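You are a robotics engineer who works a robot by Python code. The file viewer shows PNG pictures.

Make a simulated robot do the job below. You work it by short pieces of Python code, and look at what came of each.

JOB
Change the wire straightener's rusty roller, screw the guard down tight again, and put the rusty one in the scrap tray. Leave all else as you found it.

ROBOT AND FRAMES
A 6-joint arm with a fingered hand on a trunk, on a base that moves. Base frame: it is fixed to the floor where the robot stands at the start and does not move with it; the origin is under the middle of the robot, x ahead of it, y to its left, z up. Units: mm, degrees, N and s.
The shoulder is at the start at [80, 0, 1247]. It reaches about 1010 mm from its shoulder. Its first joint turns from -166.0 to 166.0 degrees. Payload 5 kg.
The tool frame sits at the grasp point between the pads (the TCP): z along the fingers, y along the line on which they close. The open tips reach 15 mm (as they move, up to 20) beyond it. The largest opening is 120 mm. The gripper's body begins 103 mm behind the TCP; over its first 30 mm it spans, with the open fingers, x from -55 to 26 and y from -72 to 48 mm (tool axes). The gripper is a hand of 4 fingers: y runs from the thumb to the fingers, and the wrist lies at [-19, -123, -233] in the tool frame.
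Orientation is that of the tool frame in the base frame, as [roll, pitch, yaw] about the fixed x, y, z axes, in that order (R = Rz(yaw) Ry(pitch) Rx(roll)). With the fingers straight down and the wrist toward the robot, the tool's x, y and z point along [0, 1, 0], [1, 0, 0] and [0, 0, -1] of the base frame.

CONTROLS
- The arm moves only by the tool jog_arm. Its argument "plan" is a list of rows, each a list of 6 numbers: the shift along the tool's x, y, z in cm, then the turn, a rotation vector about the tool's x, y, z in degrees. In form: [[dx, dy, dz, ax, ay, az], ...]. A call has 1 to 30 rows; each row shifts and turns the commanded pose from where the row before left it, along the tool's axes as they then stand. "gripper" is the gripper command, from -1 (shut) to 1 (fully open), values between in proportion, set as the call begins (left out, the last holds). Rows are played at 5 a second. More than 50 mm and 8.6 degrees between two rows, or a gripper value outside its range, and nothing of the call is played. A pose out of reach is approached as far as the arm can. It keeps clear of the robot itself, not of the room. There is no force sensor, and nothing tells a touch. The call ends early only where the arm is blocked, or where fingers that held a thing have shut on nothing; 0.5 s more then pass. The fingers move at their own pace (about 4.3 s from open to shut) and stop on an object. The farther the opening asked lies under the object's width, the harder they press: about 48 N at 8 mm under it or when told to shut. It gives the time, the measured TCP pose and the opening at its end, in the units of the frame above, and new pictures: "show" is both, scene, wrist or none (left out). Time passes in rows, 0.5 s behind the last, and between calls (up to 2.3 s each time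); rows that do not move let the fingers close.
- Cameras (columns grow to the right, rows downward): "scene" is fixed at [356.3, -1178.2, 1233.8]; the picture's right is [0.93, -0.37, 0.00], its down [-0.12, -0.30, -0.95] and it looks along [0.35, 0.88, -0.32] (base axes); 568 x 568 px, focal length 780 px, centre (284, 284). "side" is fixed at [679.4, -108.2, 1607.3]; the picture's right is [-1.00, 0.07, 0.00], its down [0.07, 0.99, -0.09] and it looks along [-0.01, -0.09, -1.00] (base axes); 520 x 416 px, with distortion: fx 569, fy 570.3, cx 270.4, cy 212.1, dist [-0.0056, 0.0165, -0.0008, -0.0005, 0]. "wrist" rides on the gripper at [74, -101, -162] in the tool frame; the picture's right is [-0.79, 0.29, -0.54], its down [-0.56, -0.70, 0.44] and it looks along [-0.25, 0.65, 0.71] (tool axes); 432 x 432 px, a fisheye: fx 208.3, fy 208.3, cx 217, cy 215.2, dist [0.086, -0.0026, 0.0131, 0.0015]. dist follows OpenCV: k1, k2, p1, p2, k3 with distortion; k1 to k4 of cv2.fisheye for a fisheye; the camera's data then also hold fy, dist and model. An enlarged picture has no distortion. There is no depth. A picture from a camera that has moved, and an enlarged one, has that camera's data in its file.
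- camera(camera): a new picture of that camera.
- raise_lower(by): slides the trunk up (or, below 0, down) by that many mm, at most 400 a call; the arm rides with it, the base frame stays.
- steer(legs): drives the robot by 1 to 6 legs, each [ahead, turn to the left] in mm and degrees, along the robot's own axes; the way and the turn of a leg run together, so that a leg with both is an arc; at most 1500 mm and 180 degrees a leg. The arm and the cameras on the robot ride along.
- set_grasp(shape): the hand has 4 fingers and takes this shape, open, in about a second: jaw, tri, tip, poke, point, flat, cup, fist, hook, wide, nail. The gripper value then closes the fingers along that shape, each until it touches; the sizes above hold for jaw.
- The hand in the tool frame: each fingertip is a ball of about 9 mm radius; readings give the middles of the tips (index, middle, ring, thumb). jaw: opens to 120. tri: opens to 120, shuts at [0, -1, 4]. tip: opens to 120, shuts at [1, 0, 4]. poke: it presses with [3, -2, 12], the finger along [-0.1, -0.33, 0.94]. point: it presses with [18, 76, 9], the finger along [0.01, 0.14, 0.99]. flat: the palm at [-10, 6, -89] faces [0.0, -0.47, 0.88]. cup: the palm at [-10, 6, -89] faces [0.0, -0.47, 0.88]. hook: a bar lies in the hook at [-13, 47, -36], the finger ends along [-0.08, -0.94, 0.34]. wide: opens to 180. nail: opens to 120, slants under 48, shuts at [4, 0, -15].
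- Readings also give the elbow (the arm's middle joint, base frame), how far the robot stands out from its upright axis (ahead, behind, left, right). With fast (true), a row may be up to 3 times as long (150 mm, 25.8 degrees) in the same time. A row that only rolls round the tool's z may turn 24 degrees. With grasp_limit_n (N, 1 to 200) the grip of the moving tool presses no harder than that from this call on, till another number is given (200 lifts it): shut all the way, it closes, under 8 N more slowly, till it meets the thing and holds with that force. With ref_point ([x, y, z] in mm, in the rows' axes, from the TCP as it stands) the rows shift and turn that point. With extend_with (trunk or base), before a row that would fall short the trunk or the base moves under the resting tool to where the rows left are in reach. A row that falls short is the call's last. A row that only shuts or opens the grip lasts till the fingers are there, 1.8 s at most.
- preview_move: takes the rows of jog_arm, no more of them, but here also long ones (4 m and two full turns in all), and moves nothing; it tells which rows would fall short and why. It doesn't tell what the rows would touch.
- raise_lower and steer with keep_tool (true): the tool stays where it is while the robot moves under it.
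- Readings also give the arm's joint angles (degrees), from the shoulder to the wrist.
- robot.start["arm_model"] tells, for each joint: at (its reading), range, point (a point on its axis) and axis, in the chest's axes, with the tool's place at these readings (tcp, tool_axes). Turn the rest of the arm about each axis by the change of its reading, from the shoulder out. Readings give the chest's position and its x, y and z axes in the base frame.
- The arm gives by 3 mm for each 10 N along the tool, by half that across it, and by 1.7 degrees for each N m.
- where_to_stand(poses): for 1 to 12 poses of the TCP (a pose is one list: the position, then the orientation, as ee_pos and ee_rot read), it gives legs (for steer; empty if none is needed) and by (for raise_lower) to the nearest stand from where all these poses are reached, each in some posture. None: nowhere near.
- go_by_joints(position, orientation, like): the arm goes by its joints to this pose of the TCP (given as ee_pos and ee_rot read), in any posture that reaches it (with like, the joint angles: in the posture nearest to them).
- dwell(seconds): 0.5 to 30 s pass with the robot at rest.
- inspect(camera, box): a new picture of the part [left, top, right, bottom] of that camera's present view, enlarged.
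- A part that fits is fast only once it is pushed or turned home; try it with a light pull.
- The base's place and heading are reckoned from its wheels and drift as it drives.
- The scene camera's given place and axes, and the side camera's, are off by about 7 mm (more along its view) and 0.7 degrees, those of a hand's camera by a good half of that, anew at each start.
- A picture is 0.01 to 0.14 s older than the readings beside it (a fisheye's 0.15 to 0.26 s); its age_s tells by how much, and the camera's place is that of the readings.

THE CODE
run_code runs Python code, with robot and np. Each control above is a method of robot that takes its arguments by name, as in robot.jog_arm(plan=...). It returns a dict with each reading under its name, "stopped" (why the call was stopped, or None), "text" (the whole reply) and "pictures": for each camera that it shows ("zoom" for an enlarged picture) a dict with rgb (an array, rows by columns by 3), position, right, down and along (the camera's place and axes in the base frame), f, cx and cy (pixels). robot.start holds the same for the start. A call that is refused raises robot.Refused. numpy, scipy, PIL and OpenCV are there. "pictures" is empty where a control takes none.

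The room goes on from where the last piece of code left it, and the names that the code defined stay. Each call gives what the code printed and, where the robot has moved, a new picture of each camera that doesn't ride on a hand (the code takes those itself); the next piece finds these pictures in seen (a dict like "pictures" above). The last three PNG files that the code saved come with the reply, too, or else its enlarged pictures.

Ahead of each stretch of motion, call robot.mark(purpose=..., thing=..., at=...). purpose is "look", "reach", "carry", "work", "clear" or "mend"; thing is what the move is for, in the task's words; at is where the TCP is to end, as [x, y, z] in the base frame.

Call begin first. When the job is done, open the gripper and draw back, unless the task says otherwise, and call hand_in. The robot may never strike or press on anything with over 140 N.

Request:
begin()

```text
The code runs in /workdir/runs/start0.
time_s: 0.0
ee_pos: [525.0, -282.4, 927.0]
ee_rot: [179.9, 0.0, 89.9]
opening: 119.8
shape: jaw
fingertips: [[8.1, 67.7, 3.7], [-14.1, 69.3, 5.2], [-36.9, 69.6, 0.8], [-0.2, -69.0, 2.1]]
joint angles: [43.0, 26.6, 0.0, 119.1, 26.8, -114.4, -24.9]
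elbow: [236.5, -146.2, 898.4]
trunk travel left (down, up): [-526.0, 314.0]
robot x, y, heading: [-4.2, -1.3, 0.0]
stands out: [617.0, 296.0, 338.0, 353.0]
chest position: [0.2, -0.3, 1246.9]
chest axes: [[1.0, 0.0, -0.0001], [0.0, 1.0, 0.0001], [0.0001, -0.0001, 1.0]]
at 0 s; pictures: scene, side
```

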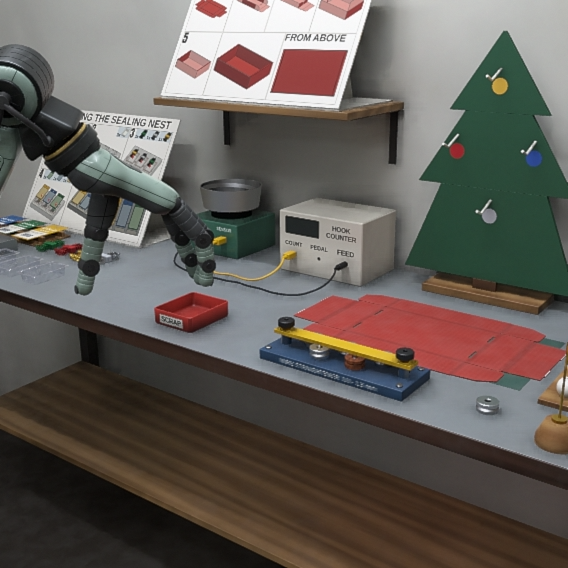

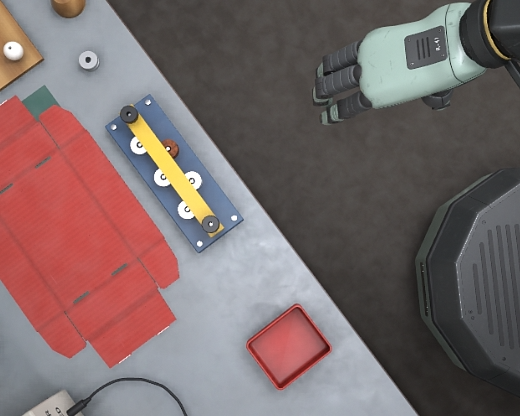

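```python
print(robot.start.keys())
print(robot.start['arm_model'])
for k,v in robot.start['pictures'].items(): print(k,{a:b for a,b in v.items() if a!='rgb'})
a=robot.inspect(camera='scene',box=[250,280,440,420])
b=robot.inspect(camera='side',box=[90,85,260,260])
c=robot.inspect(camera='scene',box=[445,365,535,440])
for r in (a,b,c): print({k:(v if k!='rgb' else v.shape) for k,v in r['pictures']['zoom'].items()})
```

```text
dict_keys(['stopped', 'text', 'time_s', 'ee_pos', 'ee_rot', 'opening', 'shape', 'fingertips', 'joint angles', 'elbow', 'trunk travel left (down, up)', 'robot x, y, heading', 'stands out', 'chest position', 'chest axes', 'pictures', 'arm_model'])
{'at': [43.01, 26.64, 0.0, 119.11, 26.75, -114.37, -24.94], 'range': [[-164.0, 164.0], [-66.0, 124.0], [0.0, 0.0], [2.0, 147.0], [-164.0, 164.0], [-115.0, 115.0], [-172.0, 172.0]], 'point': [[79.9, 0.1, 105.1], [79.9, 0.1, 0.1], [120.0, -37.2, -109.1], [238.7, -148.0, -346.5], [306.9, -211.6, -278.3], [402.0, -300.3, -87.3], [444.1, -300.3, -143.2]], 'axis': [[0.0001, -0.0001, -1.0], [-0.6821, -0.7312, 0.0], [0.0, 0.0, 0.0], [-0.6821, -0.7312, 0.0], [0.4115, -0.3838, 0.8267], [-0.3371, -0.9068, -0.2533], [0.6016, -0.0005, -0.7988]], 'slides': [False, False, False, False, False, False, False], 'tcp': [524.8, -281.0, -320.3], 'tool_axes': [[0.0003, 1.0, -0.0005], [1.0, -0.0003, -0.0003], [-0.0003, -0.0005, -1.0]]}
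scene {'position': array([  356.3, -1178.2,  1233.8]), 'right': array([ 0.9291, -0.3697,  0.    ]), 'down': array([-0.1188, -0.2987, -0.9469]), 'along': array([ 0.3501,  0.8798, -0.3214]), 'f': 780.3, 'cx': 284.0, 'cy': 284.0, 'age_s': 0.104}
wrist {'position': array([ 423.2, -207.9, 1087.7]), 'right': array([ 0.2859, -0.7898,  0.5425]), 'down': array([-0.6996, -0.5589, -0.4451]), 'along': array([ 0.6548, -0.2523, -0.7124]), 'f': 208.3, 'cx': 217.0, 'cy': 215.2, 'fy': 208.3, 'dist': array([ 0.086 , -0.0026,  0.0131,  0.0015]), 'model': 'fisheye', 'age_s': 0.162}
side {'position': array([ 679.4, -108.2, 1607.3]), 'right': array([-0.9973,  0.0738,  0.    ]), 'down': array([ 0.0735,  0.9934, -0.0884]), 'along': array([-0.0065, -0.0882, -0.9961]), 'f': 569.0, 'cx': 270.4, 'cy': 212.1, 'fy': 570.3, 'dist': array([-0.0056,  0.0165, -0.0008, -0.0005,  0.    ]), 'model': 'radial', 'age_s': 0.123}
{'position': array([  356.3, -1178.2,  1233.8]), 'right': array([ 0.9291, -0.3697,  0.    ]), 'down': array([-0.1188, -0.2987, -0.9469]), 'along': array([ 0.3501,  0.8798, -0.3214]), 'f': 2332.6, 'cx': 101.6, 'cy': 86.7, 'age_s': 0.104, 'rgb': (568, 568, 3)}
{'position': array([ 679.4, -108.2, 1607.3]), 'right': array([-0.9973,  0.0738,  0.    ]), 'down': array([ 0.0735,  0.9934, -0.0884]), 'along': array([-0.0065, -0.0882, -0.9961]), 'f': 1359.6, 'cx': 487.8, 'cy': 302.8, 'age_s': 0.123, 'rgb': (417, 520, 3)}
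{'position': array([  356.3, -1178.2,  1233.8]), 'right': array([ 0.9291, -0.3697,  0.    ]), 'down': array([-0.1188, -0.2987, -0.9469]), 'along': array([ 0.3501,  0.8798, -0.3214]), 'f': 4924.5, 'cx': -1016.1, 'cy': -463.9, 'age_s': 0.104, 'rgb': (568, 568, 3)}
at 0 s; pictures: 002_zoom.png, 003_zoom.png, 004_zoom.png
```

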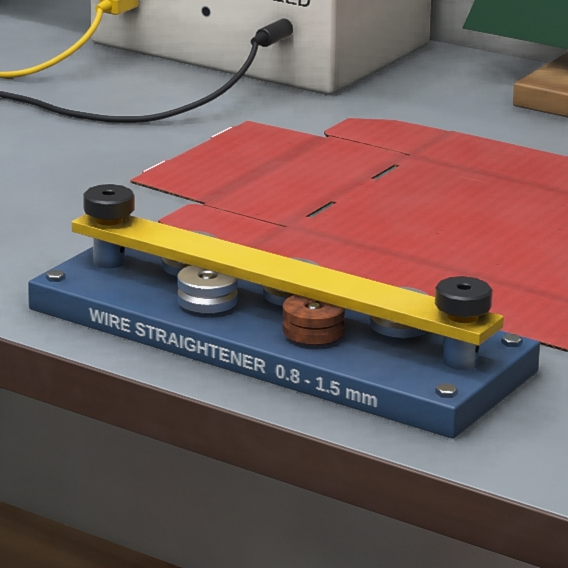

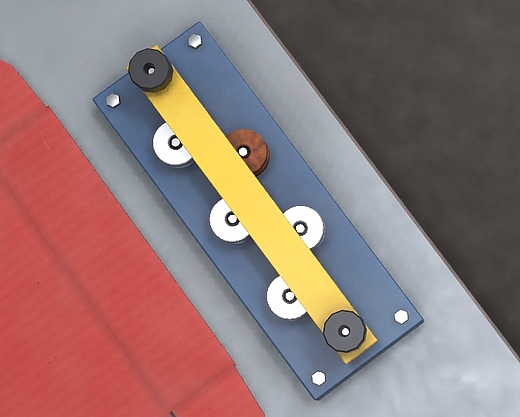

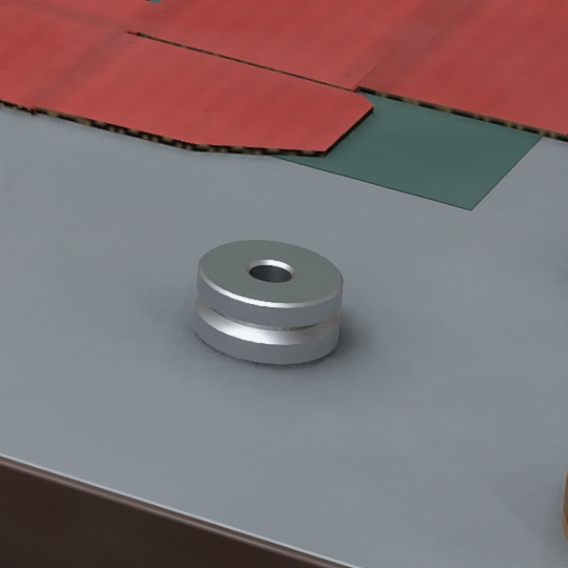

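```python
from PIL import Image
import cv2
def Z(cam,box): return robot.inspect(camera=cam,box=box)['pictures']['zoom']
sA=Z('scene',[255,300,335,380]); sB=Z('scene',[365,330,445,410]); sR=Z('scene',[300,320,380,400])
tA=Z('side',[175,195,255,259]); tB=Z('side',[92,85,172,149]); tR=Z('side',[130,125,210,189])
def save(name,ims):
    h=max(i.shape[0] for i in ims)
    Image.fromarray(np.hstack([np.pad(i,((0,h-i.shape[0]),(0,0),(0,0))) for i in ims])).save(name)
save('a.png',[sA['rgb'],tA['rgb']]);save('b.png',[sB['rgb'],tB['rgb']]);save('c.png',[sR['rgb'],tR['rgb']])
```

```text
at 0 s; pictures: a.png, b.png, c.png
```

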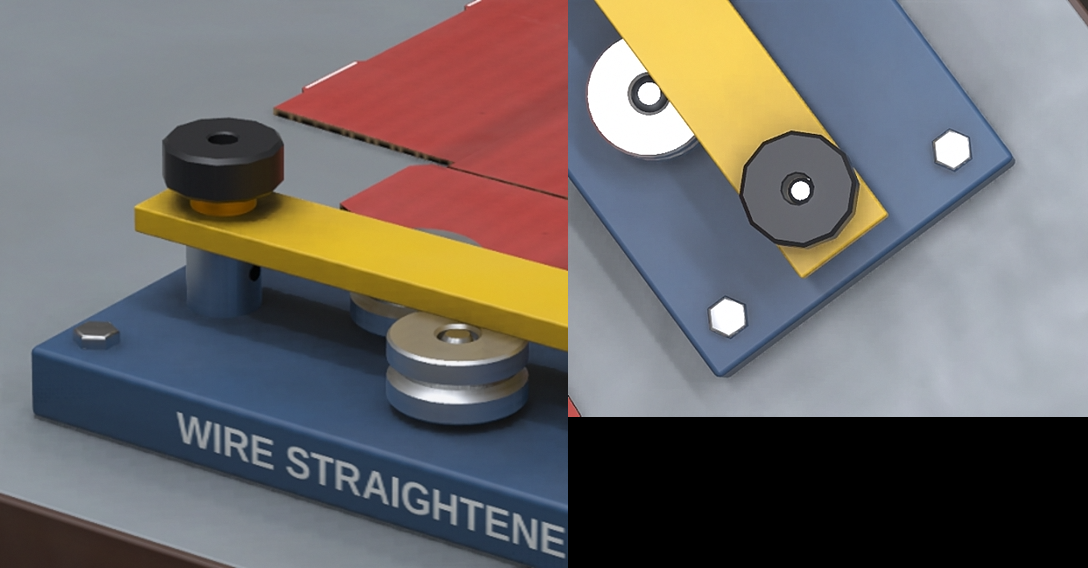

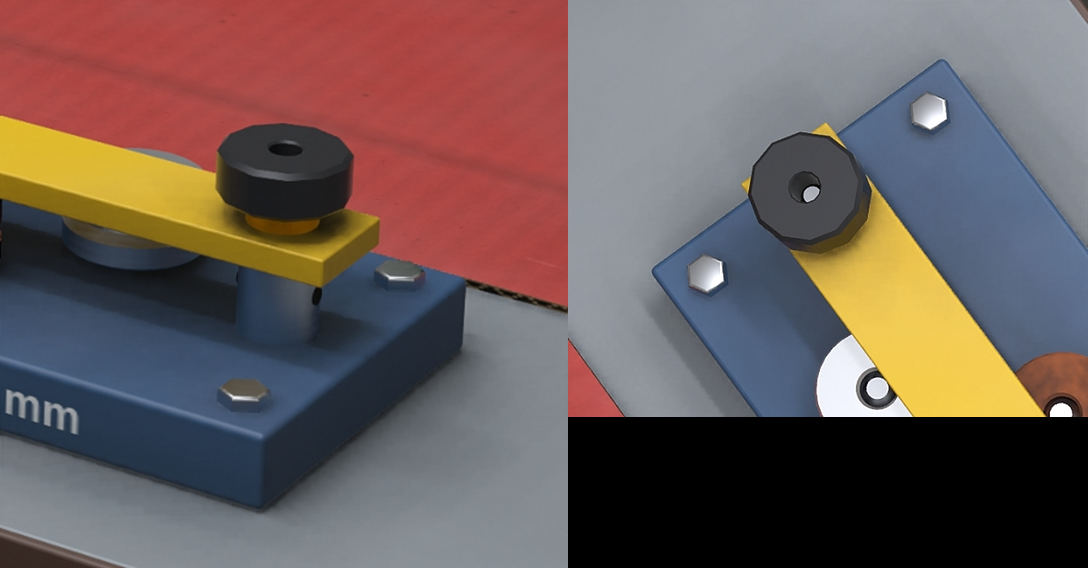

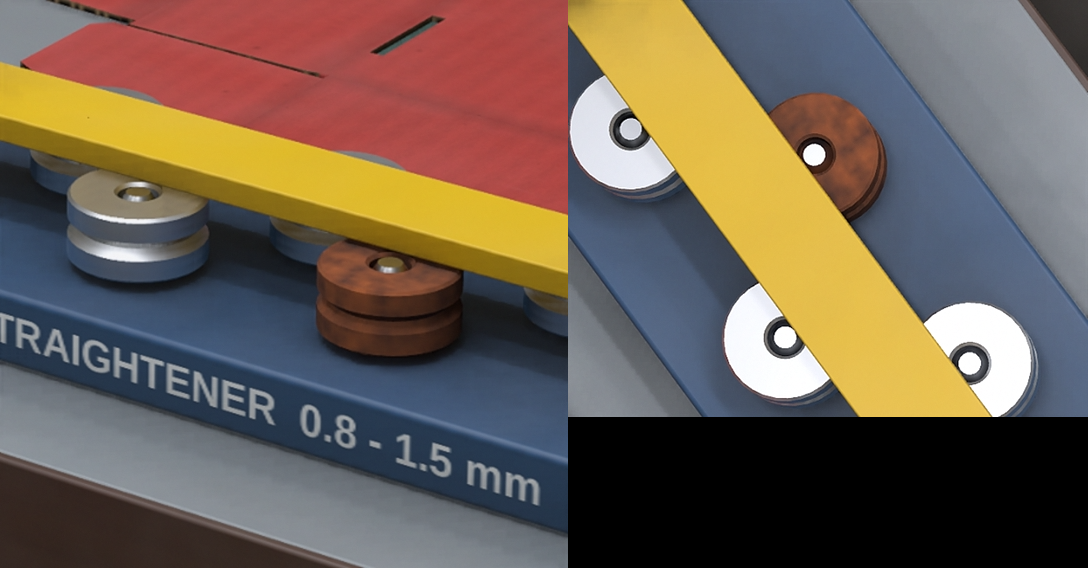

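```python
from scipy.spatial.transform import Rotation as Rot
from scipy.optimize import least_squares
np.set_printoptions(precision=2,suppress=True,linewidth=150)
def ray(c,u,v):
    fy=c.get('fy',c['f'])
    K=np.array([[c['f'],0,c['cx']],[0,fy,c['cy']],[0,0,1.]])
    m=c.get('model')
    if m=='fisheye': x,y=cv2.fisheye.undistortPoints(np.array([[[u,v]]],float),K,np.array(c['dist'],float))[0,0]
    elif m=='radial': x,y=cv2.undistortPoints(np.array([[[u,v]]],float),K,np.array(c['dist'],float))[0,0]
    else: x,y=(u-c['cx'])/c['f'],(v-c['cy'])/fy
    d=x*np.array(c['right'])+y*np.array(c['down'])+np.array(c['along'])
    return np.array(c['position'],float),d/np.linalg.norm(d)
def proj(c,P):
    P=np.atleast_2d(P)-c['position']; Q=np.c_[P@c['right'],P@c['down'],P@c['along']]
    fy=c.get('fy',c['f'])
    K=np.array([[c['f'],0,c['cx']],[0,fy,c['cy']],[0,0,1.]])
    m=c.get('model')
    if m=='fisheye': return cv2.fisheye.projectPoints(Q[None],np.zeros(3),np.zeros(3),K,np.array(c['dist'],float))[0][0]
    return cv2.projectPoints(Q,np.zeros(3),np.zeros(3),K,np.array(c['dist'],float) if m=='radial' else None)[0][:,0]
def tri(*rays):
    A=np.zeros((3,3));b=np.zeros(3)
    for p,d in rays:
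        M=np.eye(3)-np.outer(d,d);A+=M;b+=M@p
    X=np.linalg.solve(A,b)
    return X,[float(np.round(np.linalg.norm(np.cross(X-p,d)),2)) for p,d in rays]
def onz(c,u,v,z):
    p,d=ray(c,u,v);return p+d*(z-p[2])/d[2]
pts={'nutA':(sA,(223,137),tA,(797-568,187)),
'nutB':(sB,(285,149),tB,(804-568,186)),
'rust':(sR,(389,264),tR,(814-568,154)),
'r2':(sR,(138,193),tR,(969-568,363)),
'boltAf':(sA,(97,329),tA,(952-568,149)),
'boltBf':(sB,(244,389),tB,(929-568,110)),
'boltBb':(sB,(399,270),tB,(706-568,273)),
'cornAf':(sA,(33,350),tA,(1014-568,160)),
'cornBf':(sB,(263,440),tB,(943-568,59)),
'cornBb':(sB,(465,283),tB,(652-568,270)),
'gAf':(sA,(135,207),tA,(887-568,215)),
'gBf':(sB,(324,263),tB,(826-568,123)),
'gBb':(sB,(379,217),tB,(742-568,184))}
for k,(c1,p1,c2,p2) in pts.items(): print(k,*tri(ray(c1,*p1),ray(c2,*p2)))
w=robot.camera(camera='wrist')['pictures']['wrist']
h1=Z('scene',[55,200,225,310]);h2=Z('side',[300,20,470,150])
save('a.png',[cv2.resize(w['rgb'],None,fx=2,fy=2,interpolation=cv2.INTER_CUBIC)]);save('b.png',[h1['rgb'],h2['rgb']])
```

```text
nutA [ 760.68 -169.16  809.  ] [0.96, 0.96]
nutB [ 867.47 -335.38  807.72] [0.87, 0.87]
rust [ 817.47 -285.09  786.02] [0.74, 0.74]
r2 [ 785.66 -235.12  786.24] [0.82, 0.82]
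boltAf [ 728.77 -177.85  773.73] [1.03, 1.03]
boltBf [ 845.95 -360.97  772.72] [0.8, 0.8]
boltBb [ 899.51 -326.77  773.05] [1.33, 1.33]
cornAf [ 715.36 -174.71  769.84] [1.28, 1.28]
cornBf [ 842.81 -373.97  768.78] [0.77, 0.77]
cornBb [ 913.02 -329.48  769.05] [1.42, 1.42]
gAf [ 743.03 -162.76  793.37] [1.15, 1.15]
gBf [ 865.7  -354.01  792.11] [1.14, 1.14]
gBb [ 885.14 -341.24  792.93] [1.24, 1.24]
at 0 s; pictures: a.png, b.png
```

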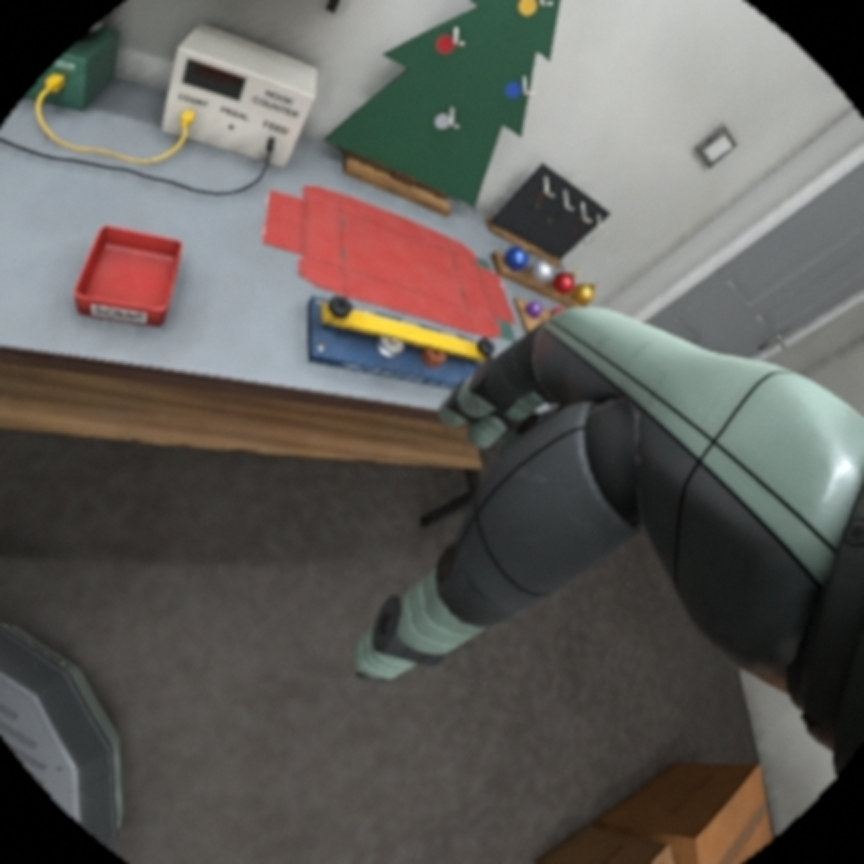

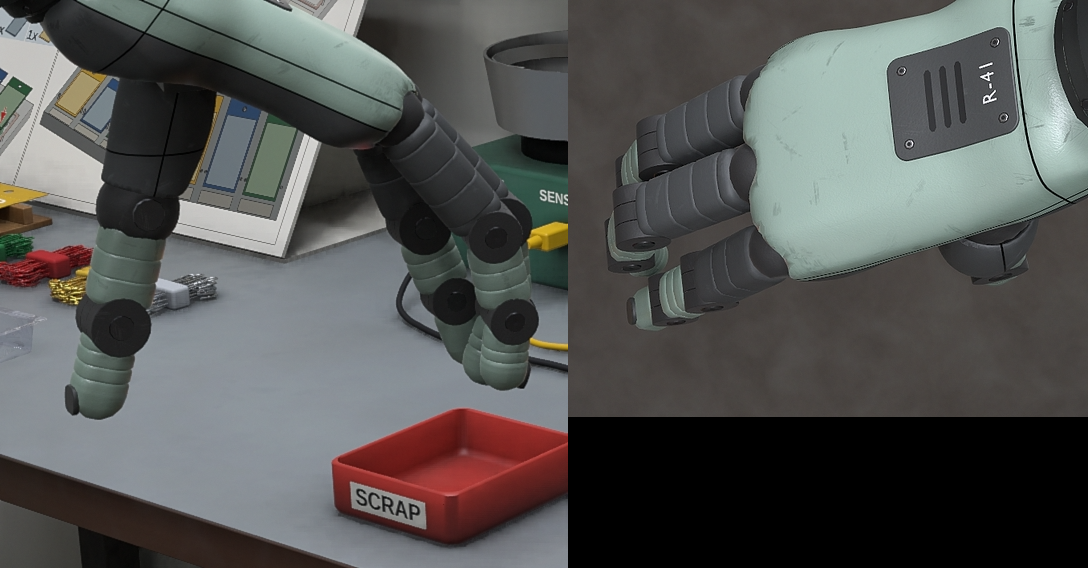

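```python
AM=robot.start['arm_model']
q0=np.array(AM['at']);PT=np.array(AM['point']);AX=np.array(AM['axis']);RG=np.array(AM['range'])
T0=np.array(AM['tcp']);R0=np.array(AM['tool_axes']).T
idx=[0,1,3,4,5,6]
def rodr(a,t):
    a=a/np.linalg.norm(a);K=np.array([[0,-a[2],a[1]],[a[2],0,-a[0]],[-a[1],a[0],0]]);return np.eye(3)+np.sin(t)*K+(1-np.cos(t))*K@K
def fk(q6,full=False):
    R=np.eye(3);t=np.zeros(3);J=[]
    for q,i in zip(q6,idx):
        J.append((R@PT[i]+t,R@AX[i]))
        Ri=rodr(AX[i],np.radians(q-q0[i]));ti=PT[i]-Ri@PT[i]
        t=R@ti+t;R=R@Ri
    return (R@T0+t,R@R0,J) if full else (R@T0+t,R@R0)
def ik(p,R,q):
    q=np.array(q,float)
    for it in range(60):
        pp,RR,J=fk(q,True)
        e=np.r_[p-pp,200*Rot.from_matrix(R@RR.T).as_rotvec()]
        if np.linalg.norm(e)<0.2: return q,True
        Jm=np.array([np.r_[np.cross(a,pp-o),200*a] for o,a in J]).T
        dq=np.linalg.solve(Jm.T@Jm+25*np.eye(6),Jm.T@e)
        dq*=min(1,0.3/np.abs(dq).max());q+=np.degrees(dq)
    return q,False
def Rh(h): # fingers down, tool y heading h
    return Rot.from_euler('xyz',[180,0,90+h],degrees=True).as_matrix()
def inlim(q,m=2): return np.all(q>RG[idx,0]+m)&np.all(q<RG[idx,1]-m)
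def yawrange(d,dz):
    p=np.array([80+d,0,-dz]);q,ok=ik(p,Rh(0),[0,30,90,0,-80,0])
    if not(ok and inlim(q)): return None
    out=[];mn=abs(q[4]);mx=0
    for s in(-1,1):
        qq=q.copy();h=0
        while abs(h)<260:
            q2,ok=ik(p,Rh(h+5*s),qq)
            if not(ok and inlim(q2)):break
            mx=max(mx,np.abs(q2-qq).max()/5);qq=q2;h+=5*s;mn=min(mn,abs(qq[4]))
        out.append(h)
    return out,int(mn),round(mx,1)
for dz in (445,500,550,600,650,700,750):
    print(dz,[(d,yawrange(d,dz)) for d in (400,450,500,550,600,650)])
sp_s=c['pictures']['zoom']; sp_t=Z('side',[50,28,130,92]); tr_t=Z('side',[225,295,355,399])
save('a.png',[sp_t['rgb'],tr_t['rgb']])
```

```text
445 [(400, ([-55, 55], 94, np.float64(1.1))), (450, ([-60, 60], 94, np.float64(1.0))), (500, ([-65, 70], 92, np.float64(1.0))), (550, ([-70, 80], 90, np.float64(1.0))), (600, ([-80, 95], 87, np.float64(1.0))), (650, ([-100, 110], 83, np.float64(2.2)))]
500 [(400, ([-70, 70], 83, np.float64(1.3))), (450, ([-70, 75], 83, np.float64(1.2))), (500, ([-80, 85], 83, np.float64(1.2))), (550, ([-85, 95], 81, np.float64(1.1))), (600, ([-100, 130], 78, np.float64(1.5))), (650, ([-115, 100], 74, np.float64(2.4)))]
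550 [(400, ([-80, 80], 74, np.float64(1.4))), (450, ([-85, 90], 75, np.float64(1.3))), (500, ([-90, 100], 74, np.float64(1.3))), (550, ([-100, 120], 73, np.float64(1.3))), (600, ([-135, 115], 70, np.float64(2.5))), (650, ([-105, 90], 67, np.float64(2.9)))]
600 [(400, ([-90, 95], 65, np.float64(1.5))), (450, ([-95, 105], 66, np.float64(1.5))), (500, ([-105, 120], 66, np.float64(1.4))), (550, ([-150, 135], 64, np.float64(1.9))), (600, ([-120, 100], 62, np.float64(2.7))), (650, ([-95, 75], 59, np.float64(2.4)))]
650 [(400, ([-105, 115], 57, np.float64(1.7))), (450, ([-115, 130], 58, np.float64(1.6))), (500, ([-165, 165], 57, np.float64(1.6))), (550, ([-130, 110], 56, np.float64(2.1))), (600, ([-100, 85], 54, np.float64(2.0))), (650, ([-80, 60], 50, np.float64(1.9)))]
700 [(400, ([-135, 155], 49, np.float64(1.9))), (450, ([-160, 165], 49, np.float64(1.8))), (500, ([-135, 120], 49, np.float64(1.7))), (550, ([-110, 90], 47, np.float64(2.3))), (600, ([-85, 65], 45, np.float64(1.8))), (650, ([-60, 45], 40, np.float64(2.0)))]
750 [(400, ([-160, 165], 40, np.float64(2.2))), (450, ([-140, 125], 41, np.float64(2.0))), (500, ([-110, 95], 40, np.float64(2.3))), (550, ([-90, 70], 38, np.float64(2.7))), (600, ([-65, 45], 34, np.float64(2.1))), (650, ([-35, 20], 25, np.float64(3.1)))]
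at 0 s; pictures: a.png
```

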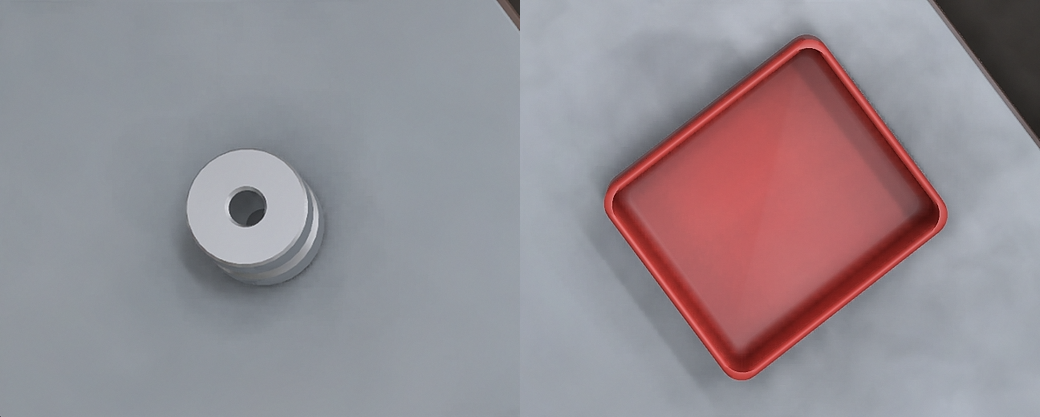

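```python
A0=tri(ray(sA,223,137),ray(tA,229,187))[0];B0=tri(ray(sB,285,149),ray(tB,236,186))[0]
tv=(B0-A0);tv[2]=0;L=np.linalg.norm(tv);tv/=L;nv=np.array([-tv[1],tv[0],0]);print(L,tv,nv,np.degrees(np.arctan2(nv[1],nv[0])))
tn=lambda P:np.array([P@tv,P@nv,P[2]])
SP,e=tri(ray(sp_s,271,271),ray(sp_t,246,206));print('spare',SP,e,tn(SP))
print('A',tn(A0),'B',tn(B0))
for k,p in dict(rust=(246,154),r2=(401,363),b1=(62,128),b2=(217,337)).items(): print(k,tn(onz(tR,*p,786)))
print('b3',tn(onz(tA,81,94,786)))
print('roller dia',np.linalg.norm(onz(sp_t,186,208,SP[2])-onz(sp_t,310,208,SP[2])),'hole',np.linalg.norm(onz(sp_t,229,208,SP[2])-onz(sp_t,266,208,SP[2])))
print('nut dia',np.linalg.norm(onz(tA,171,188,808)-onz(tA,291,188,808)),'hole',np.linalg.norm(onz(tA,213,188,808)-onz(tA,245,188,808)))
# sizes from scene
def scale(cm,P): return cm['f']/((P-cm['position'])@cm['along'])
for nm,cm,P in (('spare',sp_s,SP),('nutB',sB,B0),('nutA',sA,A0)):
    print(nm,scale(cm,P),proj(cm,P-[0,0,10])-proj(cm,P))
S=robot.start['pictures']
print('edge',tn(onz(S['side'],108,0,753)),tn(onz(S['side'],412,415,753)))
print('tray',[tn(onz(tr_t,*p,775)) for p in ((287,35),(428,218),(222,380),(85,202))], onz(tr_t,256,208,775))
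print('tray corner',tri(ray(h1,462,409),ray(tr_t,222,379)))
for p in ((270,430),(340,383),(378,382),(385,410),(211,261),(236,245)):
    print(p,onz(w,*p,0),onz(w,*p,400))
poses=[list(P)+[180,0,90+h] for P in (A0,B0) for h in (-110,-50,10,70,130)]
print(robot.where_to_stand(poses=poses)['text'])
z=Z('wrist',[230,300,410,432])
```

```text
197.57288350347835 [ 0.54 -0.84  0.  ] [0.84 0.54 0.  ] 32.7207527856118
spare [ 934.06 -434.57  767.75] [1.21, 1.21] [870.51 550.93 767.75]
A [553.5  548.53 809.  ] B [751.07 548.53 807.72]
rust [681.11 533.22 786.  ]
r2 [621.87 533.41 786.  ]
b1 [710.82 562.84 786.  ]
b2 [651.4  562.88 786.  ]
b3 [592.04 562.98 786.  ]
roller dia 28.927902482913325 hole 8.6317128376435
nut dia 26.001107082610275 hole 6.933628555362778
spare 4.893637089926203 [[-4.08 43.84]]
nutB 5.239188121271214 [[-2.59 48.02]]
nutA 4.751873354996886 [[-0.03 44.18]]
edge [935.35 470.76 753.  ] [156.61 480.73 753.  ]
tray [array([388.27, 517.87, 775.  ]), array([305.84, 516.72, 775.  ]), array([304.95, 610.26, 775.  ]), array([384.57, 611.96, 775.  ])] [661.49  13.91 775.  ]
tray corner (array([680.65,  70.29, 783.98]), [2.51, 2.51])
(270, 430) [  195.16 -1456.53     0.  ] [ 279.02 -997.35  400.  ]
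(340, 383) [  610.   -2300.93     0.  ] [  541.3  -1531.22   400.  ]
(378, 382) [  717.54 -3300.83     0.  ] [  609.3  -2163.41   400.  ]
(385, 410) [  400.25 -3547.11     0.  ] [  408.69 -2319.12   400.  ]
(211, 261) [1068.41 -672.9     0.  ] [ 831.14 -501.9   400.  ]
(236, 245) [1291.72 -814.68    0.  ] [ 972.32 -591.54  400.  ]
legs: None
by: None
at 0 s; pictures: scene, side, 017_zoom.png
```

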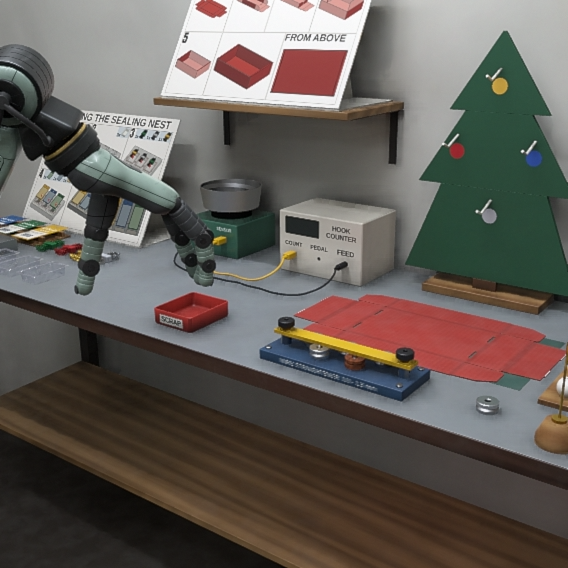

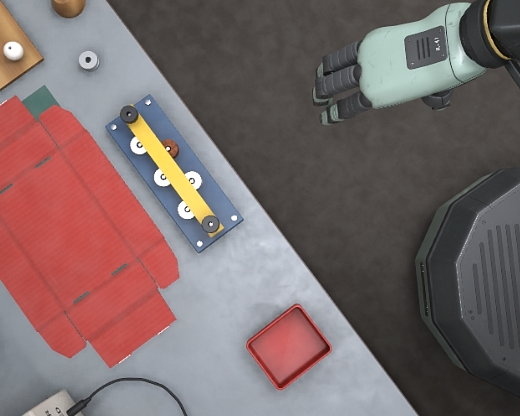

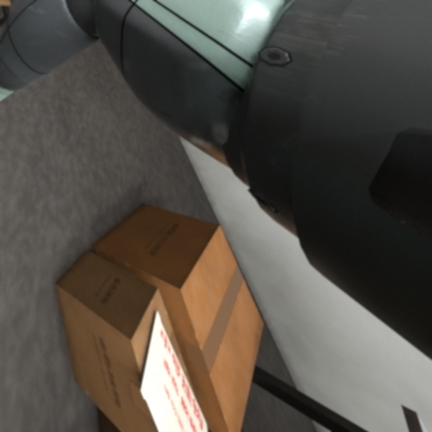

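```python
LOG=[]
def rd(r,show=True):
    global last
    last=r;LOG.append({k:v for k,v in r.items() if k!='pictures'})
    if show: print('t',r['time_s'],'stop',r['stopped'],'pos',r['ee_pos'],'rot',r['ee_rot'],'open',r['opening'],'\n tips',np.array(r['fingertips']).tolist(),'\n q',r['joint angles'],'chest',r['chest position'],'base',r['robot x, y, heading'])
    return r
robot.mark(purpose='reach',thing="wire straightener's guard nut",at=[899,-440,1170])
rd(robot.raise_lower(by=240))
rd(robot.steer(legs=[[0,-49.4],[474,0],[0,70]]))
rd(robot.set_grasp(shape='tri'))
print(last['text'])
w=robot.camera(camera='wrist')['pictures']['wrist']
save('a.png',[cv2.resize(w['rgb'],None,fx=2,fy=2,interpolation=cv2.INTER_CUBIC)])
```

```text
t 3.3 stop None pos [523.9, -280.9, 1165.1] rot [-180.0, 0.0, 89.9] open 119.7 
 tips [[8.1, 67.7, 3.7], [-14.1, 69.3, 5.2], [-36.9, 69.6, 0.8], [-0.1, -69.2, 2.2]] 
 q [43.0, 26.5, 0.0, 119.1, 26.7, -114.3, -25.0] chest [-0.2, -0.4, 1487.7] base [-4.2, -1.3, 0.0]
t 12.4 stop None pos [903.7, -456.2, 1165.8] rot [-179.9, 0.1, 109.5] open 119.7 
 tips [[8.1, 67.7, 3.7], [-14.1, 69.3, 5.2], [-36.9, 69.6, 0.8], [-0.1, -69.2, 2.2]] 
 q [42.9, 26.7, 0.0, 119.2, 26.7, -114.4, -24.9] chest [314.4, -367.1, 1487.1] base [315.3, -366.3, 19.6]
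t 13.3 stop None pos [903.6, -456.3, 1165.7] rot [-180.0, 0.0, 109.5] open 118.6 
 tips [[10.6, 68.0, 4.1], [-11.2, 69.2, 4.4], [-33.3, -7.8, -62.8], [-0.1, -69.2, 2.2]] 
 q [43.0, 26.6, 0.0, 119.2, 26.7, -114.4, -24.9] chest [314.3, -367.3, 1487.1] base [315.3, -366.3, 19.6]
time_s: 13.3
ee_pos: [903.6, -456.3, 1165.7]
ee_rot: [-180.0, 0.0, 109.5]
opening: 118.6
shape: tri
fingertips: [[10.6, 68.0, 4.1], [-11.2, 69.2, 4.4], [-33.3, -7.8, -62.8], [-0.1, -69.2, 2.2]]
joint angles: [43.0, 26.6, 0.0, 119.2, 26.7, -114.4, -24.9]
elbow: [590.1, -424.8, 1139.3]
trunk travel left (down, up): [-766.0, 74.0]
robot x, y, heading: [315.3, -366.3, 19.6]
stands out: [617.0, 296.0, 338.0, 353.0]
chest position: [314.3, -367.3, 1487.1]
chest axes: [[0.9422, 0.335, 0.0], [-0.335, 0.9422, 0.0001], [0.0001, -0.0001, 1.0]]
at 13 s; pictures: scene, side, a.png
```

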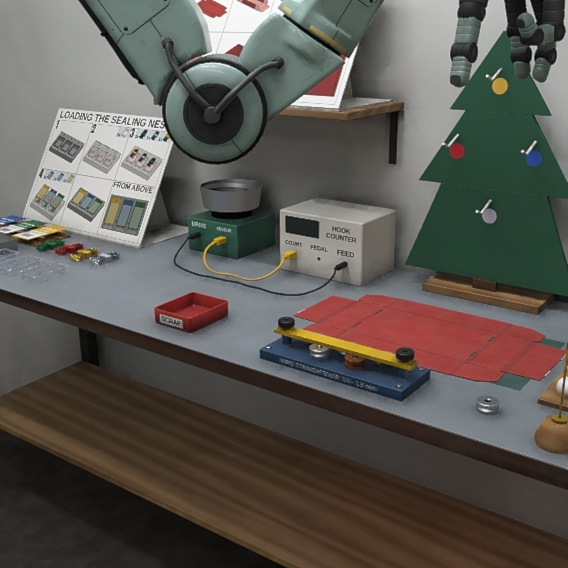

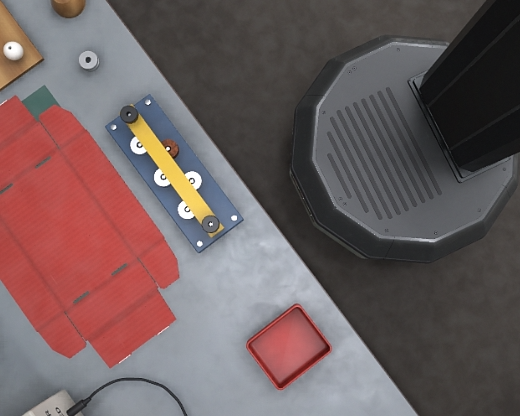

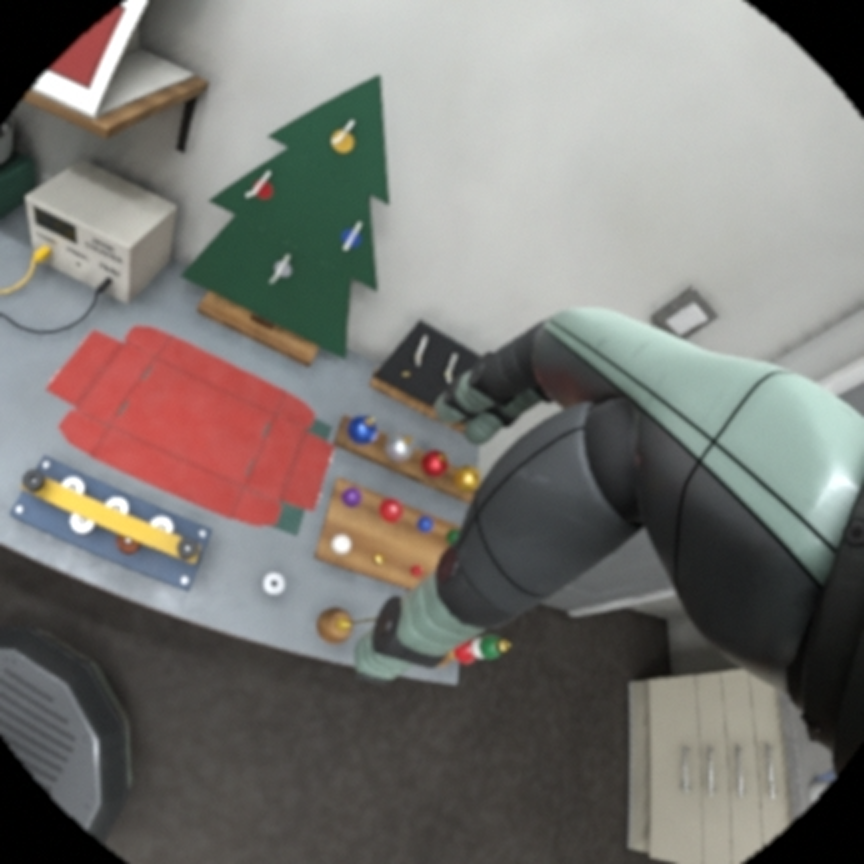

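```python
from PIL import ImageDraw
def Rof(r): return Rot.from_euler('xyz',r['ee_rot'],degrees=True).as_matrix()
CAL={k:np.zeros(6) for k in('scene','side','wrist')}
def corr(c,cal=None):
    x=(cal or CAL)[c['cam']];o=dict(c);dR=Rot.from_rotvec(np.radians(x[3:])).as_matrix();dt=x[:3]
    if c['cam']=='wrist': Rt=c['Rt'];dR=Rt@dR@Rt.T;dt=Rt@dt
    o['position']=c['position']+dt
    for k in('right','down','along'):o[k]=dR@c[k]
    return o
def tag(c,cam):
    c=dict(c);c['cam']=cam;c['Rt']=Rof(last);c['pt']=np.array(last['ee_pos']);c['pose']=len(LOG);c['tips']=np.array(last['fingertips']);return c
def full(cam): return tag(robot.camera(camera=cam)['pictures'][cam],cam)
def look(cam,P,px=None):
    c=full(cam);u,v=proj(corr(c),np.array(P,float))[0];H,W=c['rgb'].shape[:2]
    w_=px or W/6;h_=w_*H/W
    l=float(np.clip(u-w_/2,0,W-w_));t=float(np.clip(v-h_/2,0,H-h_))
    return tag(Z(cam,[int(round(l)),int(round(t)),int(round(l+w_)),int(round(t+h_))]),cam)
LM={'bAf':tri(ray(sA,97,329),ray(tA,384,149))[0],'bBf':tri(ray(sB,244,389),ray(tB,361,110))[0],'bBb':tri(ray(sB,399,270),ray(tB,138,273))[0],'bAb':onz(tA,160,316,773.8),'A':A0,'B':B0,'SP':SP}
def crop(c,uv,half=40,s=3,label=''):
    u0,v0=int(round(uv[0]))-half,int(round(uv[1]))-half
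    im=Image.fromarray(c['rgb']).crop((u0,v0,u0+2*half,v0+2*half)).resize((2*half*s,2*half*s),Image.BICUBIC)
    ImageDraw.Draw(im).text((2,2),label,fill=(0,255,0))
    return np.array(im),(u0,v0,s)
def sheet(name,items,half=40,s=3,cols=4):
    # items: (label,cam,P); returns picker from sheet px
    ims=[];meta=[]
    for lb,c,P in items:
        im,m=crop(c,proj(corr(c),P)[0],half,s,lb);ims.append(im);meta.append((lb,c,m))
    n=2*half*s
    while len(ims)%cols: ims.append(np.zeros_like(ims[0]))
    Image.fromarray(np.vstack([np.hstack(ims[i:i+cols]) for i in range(0,len(ims),cols)])).save(name)
    def pick(x,y):
        lb,c,(u0,v0,s_)=meta[int(y//n)*cols+int(x//n)]
        return lb,c,np.array([u0+(x%n)/s_,v0+(y%n)/s_])
    return pick
it=[(k,look('wrist',P),P) for k,P in LM.items()]
pk1=sheet('a.png',it,half=60,s=2)
oil=look('wrist',[960,-530,800],110);oil2=Z('scene',[448,330,568,460])
save('b.png',[oil['rgb'],oil2['rgb']])
print({k:v for k,v in it[0][1].items() if k!='rgb'})
```

```text
{'position': array([ 783.5, -419.7, 1328.1]), 'right': array([ 0.53, -0.65,  0.54]), 'down': array([-0.47, -0.76, -0.44]), 'along': array([ 0.7 , -0.02, -0.71]), 'f': 627.6, 'cx': 928.9, 'cy': 54.8, 'age_s': 0.179, 'cam': 'wrist', 'Rt': array([[-0.33,  0.94, -0.  ],
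       [ 0.94,  0.33, -0.  ],
       [-0.  , -0.  , -1.  ]]), 'pt': array([ 903.6, -456.3, 1165.7]), 'pose': 3, 'tips': array([[ 10.6,  68. ,   4.1],
       [-11.2,  69.2,   4.4],
       [-33.3,  -7.8, -62.8],
       [ -0.1, -69.2,   2.2]])}
at 13 s; pictures: a.png, b.png
```

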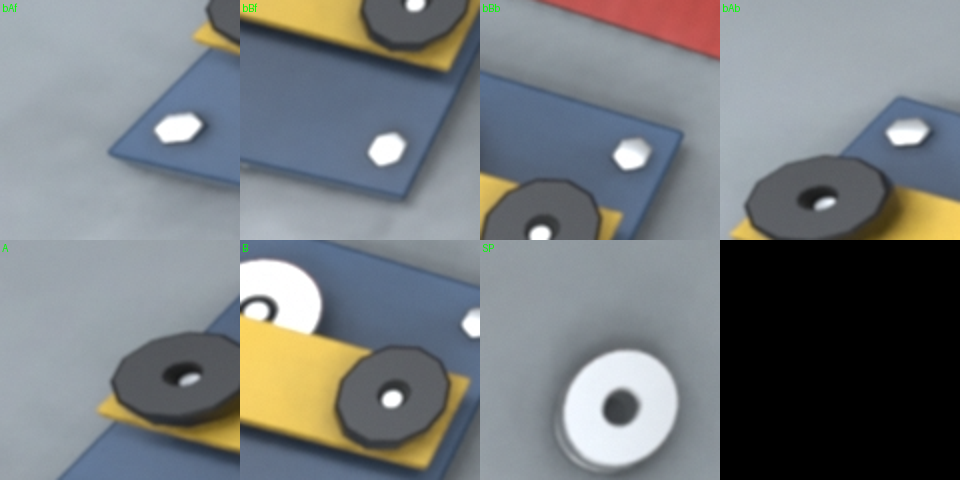

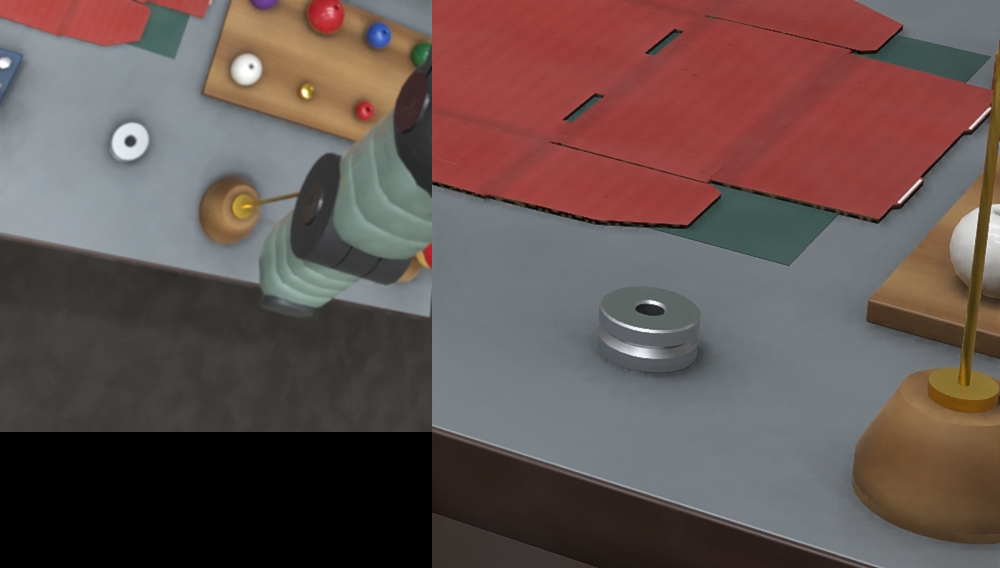

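```python
OBS=[]
def addobs(pk,pts):
    for p in pts: OBS.append(pk(*p))
addobs(pk1,[(178.5,128),(387,149),(632,153),(908,131.5),(183,374.5),(394,395.5),(621,407.5)])
for cm,nm in ((sA,'scene'),(sB,'scene'),(sR,'scene'),(sp_s,'scene'),(tA,'side'),(tB,'side'),(tR,'side'),(sp_t,'side'),(tr_t,'side')): cm['cam']=nm
OBS+=[('A',sA,(223,137)),('A',tA,(229,187)),('B',sB,(285,149)),('B',tB,(236,186)),('bAf',sA,(97,329)),('bAf',tA,(384,149)),('bBf',sB,(244,389)),('bBf',tB,(361,110)),('bBb',sB,(399,270)),('bBb',tB,(138,273)),('bAb',tA,(160,316)),('SP',sp_s,(271,271)),('SP',sp_t,(247,206.5))]
CP=np.array(last['ee_pos'],float);CR=Rof(last)
def rows_to(wps,mm=25,deg=8.4):
    # wps: list of (p,R[,mm,deg]); straight segments
    p,R=CP.copy(),CR.copy();rows=[]
    for wp in wps:
        p1,R1=np.array(wp[0],float),wp[1]
        if np.isscalar(R1):R1=Rh(R1)
        m_=wp[2] if len(wp)>2 else mm;d_=wp[3] if len(wp)>3 else deg
        rv=Rot.from_matrix(R.T@R1).as_rotvec()
        n=max(1,int(np.ceil(np.linalg.norm(p1-p)/m_-1e-6)),int(np.ceil(np.degrees(np.linalg.norm(rv))/d_-1e-6)))
        dp=(p1-p)/n;dR=Rot.from_rotvec(rv/n).as_matrix()
        for i in range(n):
            rows.append([float(x) for x in np.r_[R.T@dp/10,np.degrees(rv/n)].round(5)]);R=R@dR;p=p+dp
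    return rows,p,R
G=lambda o:float(np.clip(o/60-1,-1,1))
def go(wps,op=None,mm=25,deg=8.4,show=True,**kw):
    global CP,CR
    rows,p,R=rows_to(wps,mm,deg)
    if op is not None: kw['gripper']=G(op)
    for i in range(0,len(rows),30):
        r=rd(robot.jog_arm(plan=rows[i:i+30],**kw),show)
        if r['stopped']: print(r['text']);raise RuntimeError('stopped')
    CP,CR=p,R
    if show: print(' rows',len(rows),'cmd',CP,'err',np.array(r['ee_pos'])-CP,'rot err(tool)',np.degrees(Rot.from_matrix(CR.T@Rof(r)).as_rotvec()))
    return r
def prev(wps,**k): print(robot.preview_move(plan=rows_to(wps,**k)[0])['text'])
prev([([875,-370,960],-45),([860,-335,850],-125),([860,-335,800],-125),([860,-335,800],0),([860,-335,800],125)],mm=500,deg=40)
robot.mark(purpose='reach',thing='right guard nut',at=[860,-335,806])
go([([870,-365,950],-50)],op=46,mm=30)
it=[(k,look('wrist',P),P) for k,P in LM.items()]
pk2=sheet('a.png',it,half=120,s=1)
save('b.png',[cv2.resize(full('wrist')['rgb'],None,fx=1.5,fy=1.5)])
```

```text
every row is in reach
fingertips at the last pose, as now bent (base frame): [[812.0, -286.0, 797.0], [829.0, -273.0, 796.0], [891.0, -323.0, 864.0], [900.0, -393.0, 799.0]]
t 15.6 stop None pos [870.9, -365.5, 950.9] rot [-180.0, 0.3, 39.8] open 45.4 
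 tips [[10.8, 32.1, 5.2], [-11.0, 32.1, 3.6], [-33.0, -7.9, -66.7], [0.5, -31.8, 2.7]] 
 q [11.1, 3.7, 0.0, 110.0, -31.1, -92.1, 51.4] chest [314.5, -366.8, 1487.1] base [315.3, -366.3, 19.6]
 rows 9 cmd [ 870. -365.  950.] err [ 0.9 -0.5  0.9] rot err(tool) [ 0.  -0.3  0.2]
at 16 s; pictures: scene, side, a.png, b.png
```

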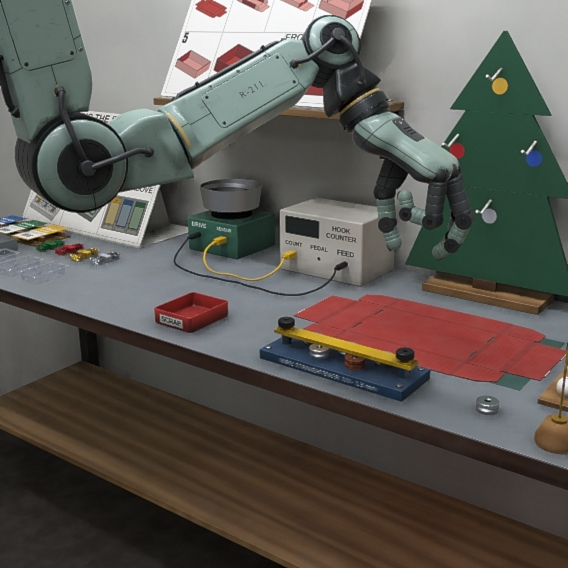

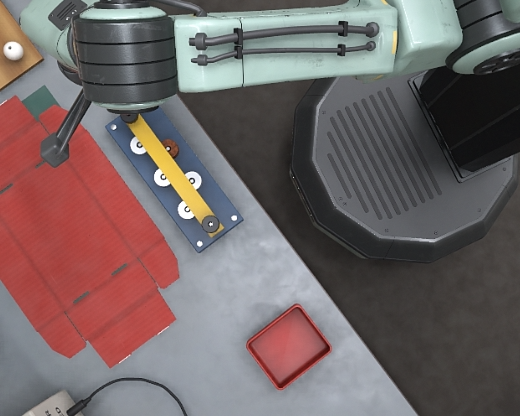

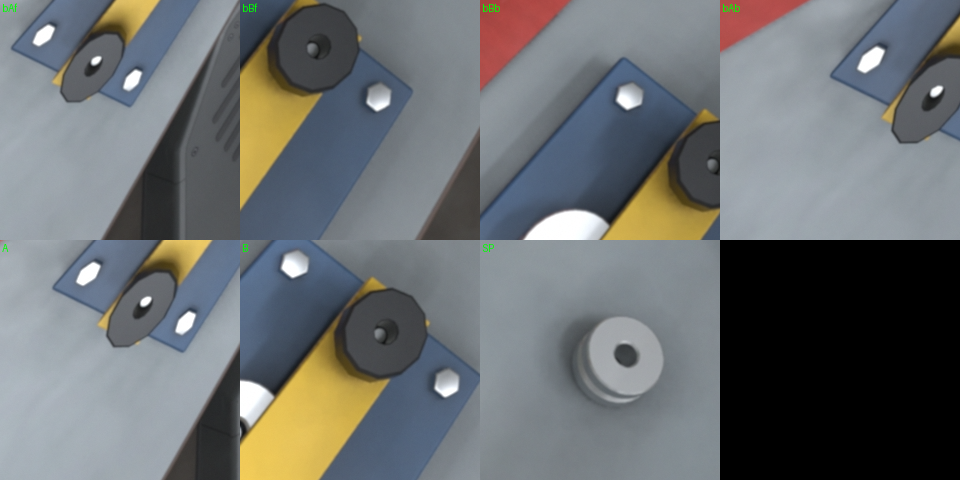

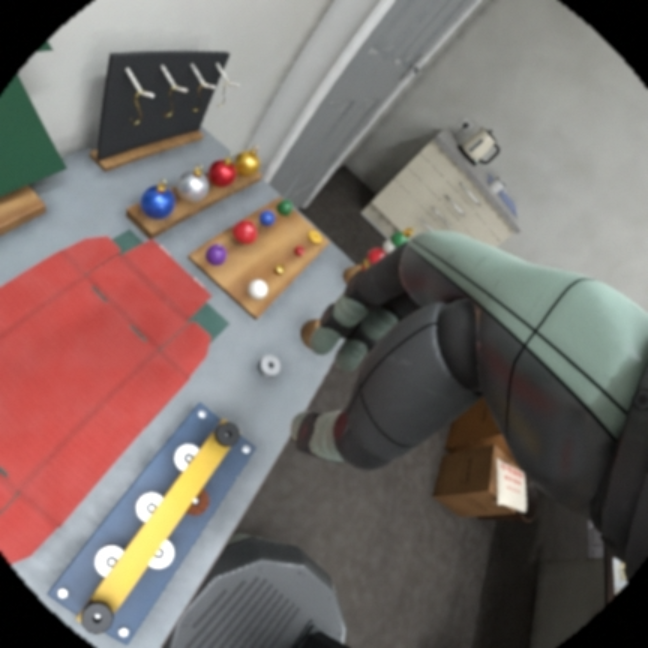

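```python
addobs(pk2,[(132.5,80),(379,96.5),(629.5,95.5),(871.5,59),(142.5,308),(386,332),(626,354.5)])
FIX=[] # (known point, cam, uv, sigma)
def bundle(verbose=True):
    global CAL
    names=sorted({o[0] for o in OBS});poses=sorted({o[1]['pose'] for o in OBS if o[1]['cam']=='wrist'})
    x0=np.r_[CAL['scene'],CAL['side'],CAL['wrist'],np.concatenate([LM[n] for n in names]),np.zeros(6*len(poses))]
    pre=[(names.index(n),c,ray(c,*uv)) for n,c,uv in OBS];pf=[(P,c,ray(c,*uv),s) for P,c,uv,s in FIX]
    def cr(c,p,d,cal,dRs):
        x=cal[c['cam']];dR=dRs[c['cam']]
        if c['cam']=='wrist': Rt=c['Rt'];return p+Rt@x[:3],Rt@dR@Rt.T@d
        return p+x[:3],dR@d
    def f(x,det=False):
        cal=dict(scene=x[:6],side=x[6:12],wrist=x[12:18]);X=x[18:18+3*len(names)].reshape(-1,3);E=x[18+3*len(names):].reshape(-1,6)
        dRs={k:Rot.from_rotvec(np.radians(v[3:])).as_matrix() for k,v in cal.items()};ER=Rot.from_rotvec(np.radians(E[:,3:])).as_matrix()
        r=[];dd=[]
        for i,c,(p,d) in pre:
            p,d=cr(c,p,d,cal,dRs)
            if c['cam']=='wrist':
                j=poses.index(c['pose']);p=c['pt']+E[j,:3]+ER[j]@(p-c['pt']);d=ER[j]@d
            e=np.cross(X[i]-p,d);r.append(e/0.25);dd.append((names[i],c['cam'],c.get('pose'),round(float(np.linalg.norm(e)),2)))
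        for P,c,(p,d),s in pf:
            p,d=cr(c,p,d,cal,dRs);e=np.cross(P-p,d);r.append(e/s);dd.append(('fix',c['cam'],c.get('pose'),round(float(np.linalg.norm(e)),2)))
        if det: return dd
        r+=[cal['scene']/[15,15,10,.7,.7,1.2],cal['side']/[15,15,12,.7,.7,1.2],cal['wrist']/[4,4,4,.4,.4,.4],(E/[.5,.5,.5,.1,.1,.1]).ravel()]
        zb=np.array([X[names.index(n)][2] for n in('bAf','bBf','bBb','bAb')]);r.append((zb-zb.mean())/0.1)
        return np.concatenate(r)
    s=least_squares(f,x0,loss='soft_l1',f_scale=2);x=s.x
    CAL=dict(scene=x[:6],side=x[6:12],wrist=x[12:18]);sd=np.sqrt(np.diag(np.linalg.inv(s.jac.T@s.jac)))
    for i,n in enumerate(names):
        LM[n]=x[18+3*i:21+3*i]
        if verbose: print(n,LM[n],'sd',sd[18+3*i:21+3*i])
    print(CAL);print('worst',sorted(f(x,True),key=lambda a:-a[3])[:6]);print(x[18+3*len(names):].reshape(-1,6))
bundle()
def tipsW(c): return c['pt']+c['tips']@c['Rt'].T
def overlay(c,balls=(),pts=(),circles=(),s=1):
    im=Image.fromarray(c['rgb']);im=im.resize((im.width*s,im.height*s),Image.BICUBIC);D=ImageDraw.Draw(im);cc=corr(c);th=np.linspace(0,2*np.pi,49)
    for P in balls:
        d=P-cc['position'];d/=np.linalg.norm(d);a=np.cross(d,[0,0,1]);a/=np.linalg.norm(a);b=np.cross(d,a)
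        for u in proj(cc,P+9*(np.outer(np.cos(th),a)+np.outer(np.sin(th),b)))*s: D.point(tuple(u),fill=(255,0,0))
        pts=list(pts)+[P]
    for P,r_ in circles:
        for u in proj(cc,P+r_*np.c_[np.cos(th),np.sin(th),0*th])*s: D.point(tuple(u),fill=(0,255,0))
    for P in pts:
        u,v=proj(cc,P)[0]*s;D.line([u-3,v,u+3,v],fill=(255,0,0));D.line([u,v-3,u,v+3],fill=(255,0,0))
    return np.array(im)
fs=look('scene',CP,110);fw=look('wrist',CP,100)
save('a.png',[overlay(fs,tipsW(fs)),overlay(fw,tipsW(fw))])
print(proj(corr(fs),tipsW(fs)),proj(corr(fw),tipsW(fw)))
```

```text
A [ 767.83 -178.95  801.09] sd [1.95 1.91 4.28]
B [ 869.93 -349.49  800.67] sd [1.22 1.16 4.25]
SP [ 933.44 -450.46  761.34] sd [1.21 1.06 4.37]
bAb [ 790.09 -154.18  765.96] sd [1.99 1.96 4.35]
bAf [ 735.56 -186.8   765.96] sd [2.03 2.04 4.35]
bBb [ 902.35 -341.36  765.96] sd [1.16 1.12 4.35]
bBf [ 847.79 -374.25  765.95] sd [1.29 1.22 4.35]
{'scene': array([-6.46, -0.89, -3.49, -0.08,  0.49, -0.96]), 'side': array([ 3.99, -9.08, -3.01,  0.13, -0.39, -1.79]), 'wrist': array([-2.48,  1.01, -0.88,  0.13, -0.1 , -0.24])}
worst [('B', 'wrist', 3, 0.22), ('bBb', 'wrist', 3, 0.2), ('A', 'wrist', 4, 0.2), ('bBb', 'scene', None, 0.18), ('bBb', 'wrist', 4, 0.18), ('SP', 'wrist', 4, 0.18)]
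[[ 0.04  0.01  0.02 -0.02  0.01 -0.09]
 [-0.04  0.   -0.    0.   -0.01  0.12]]
[[426.01 304.42]
 [400.12 320.94]
 [223.92  35.56]
 [164.5  272.83]] [[215.64  82.39]
 [283.18 124.13]
 [540.84 221.26]
 [168.11 325.61]]
at 16 s; pictures: a.png
```

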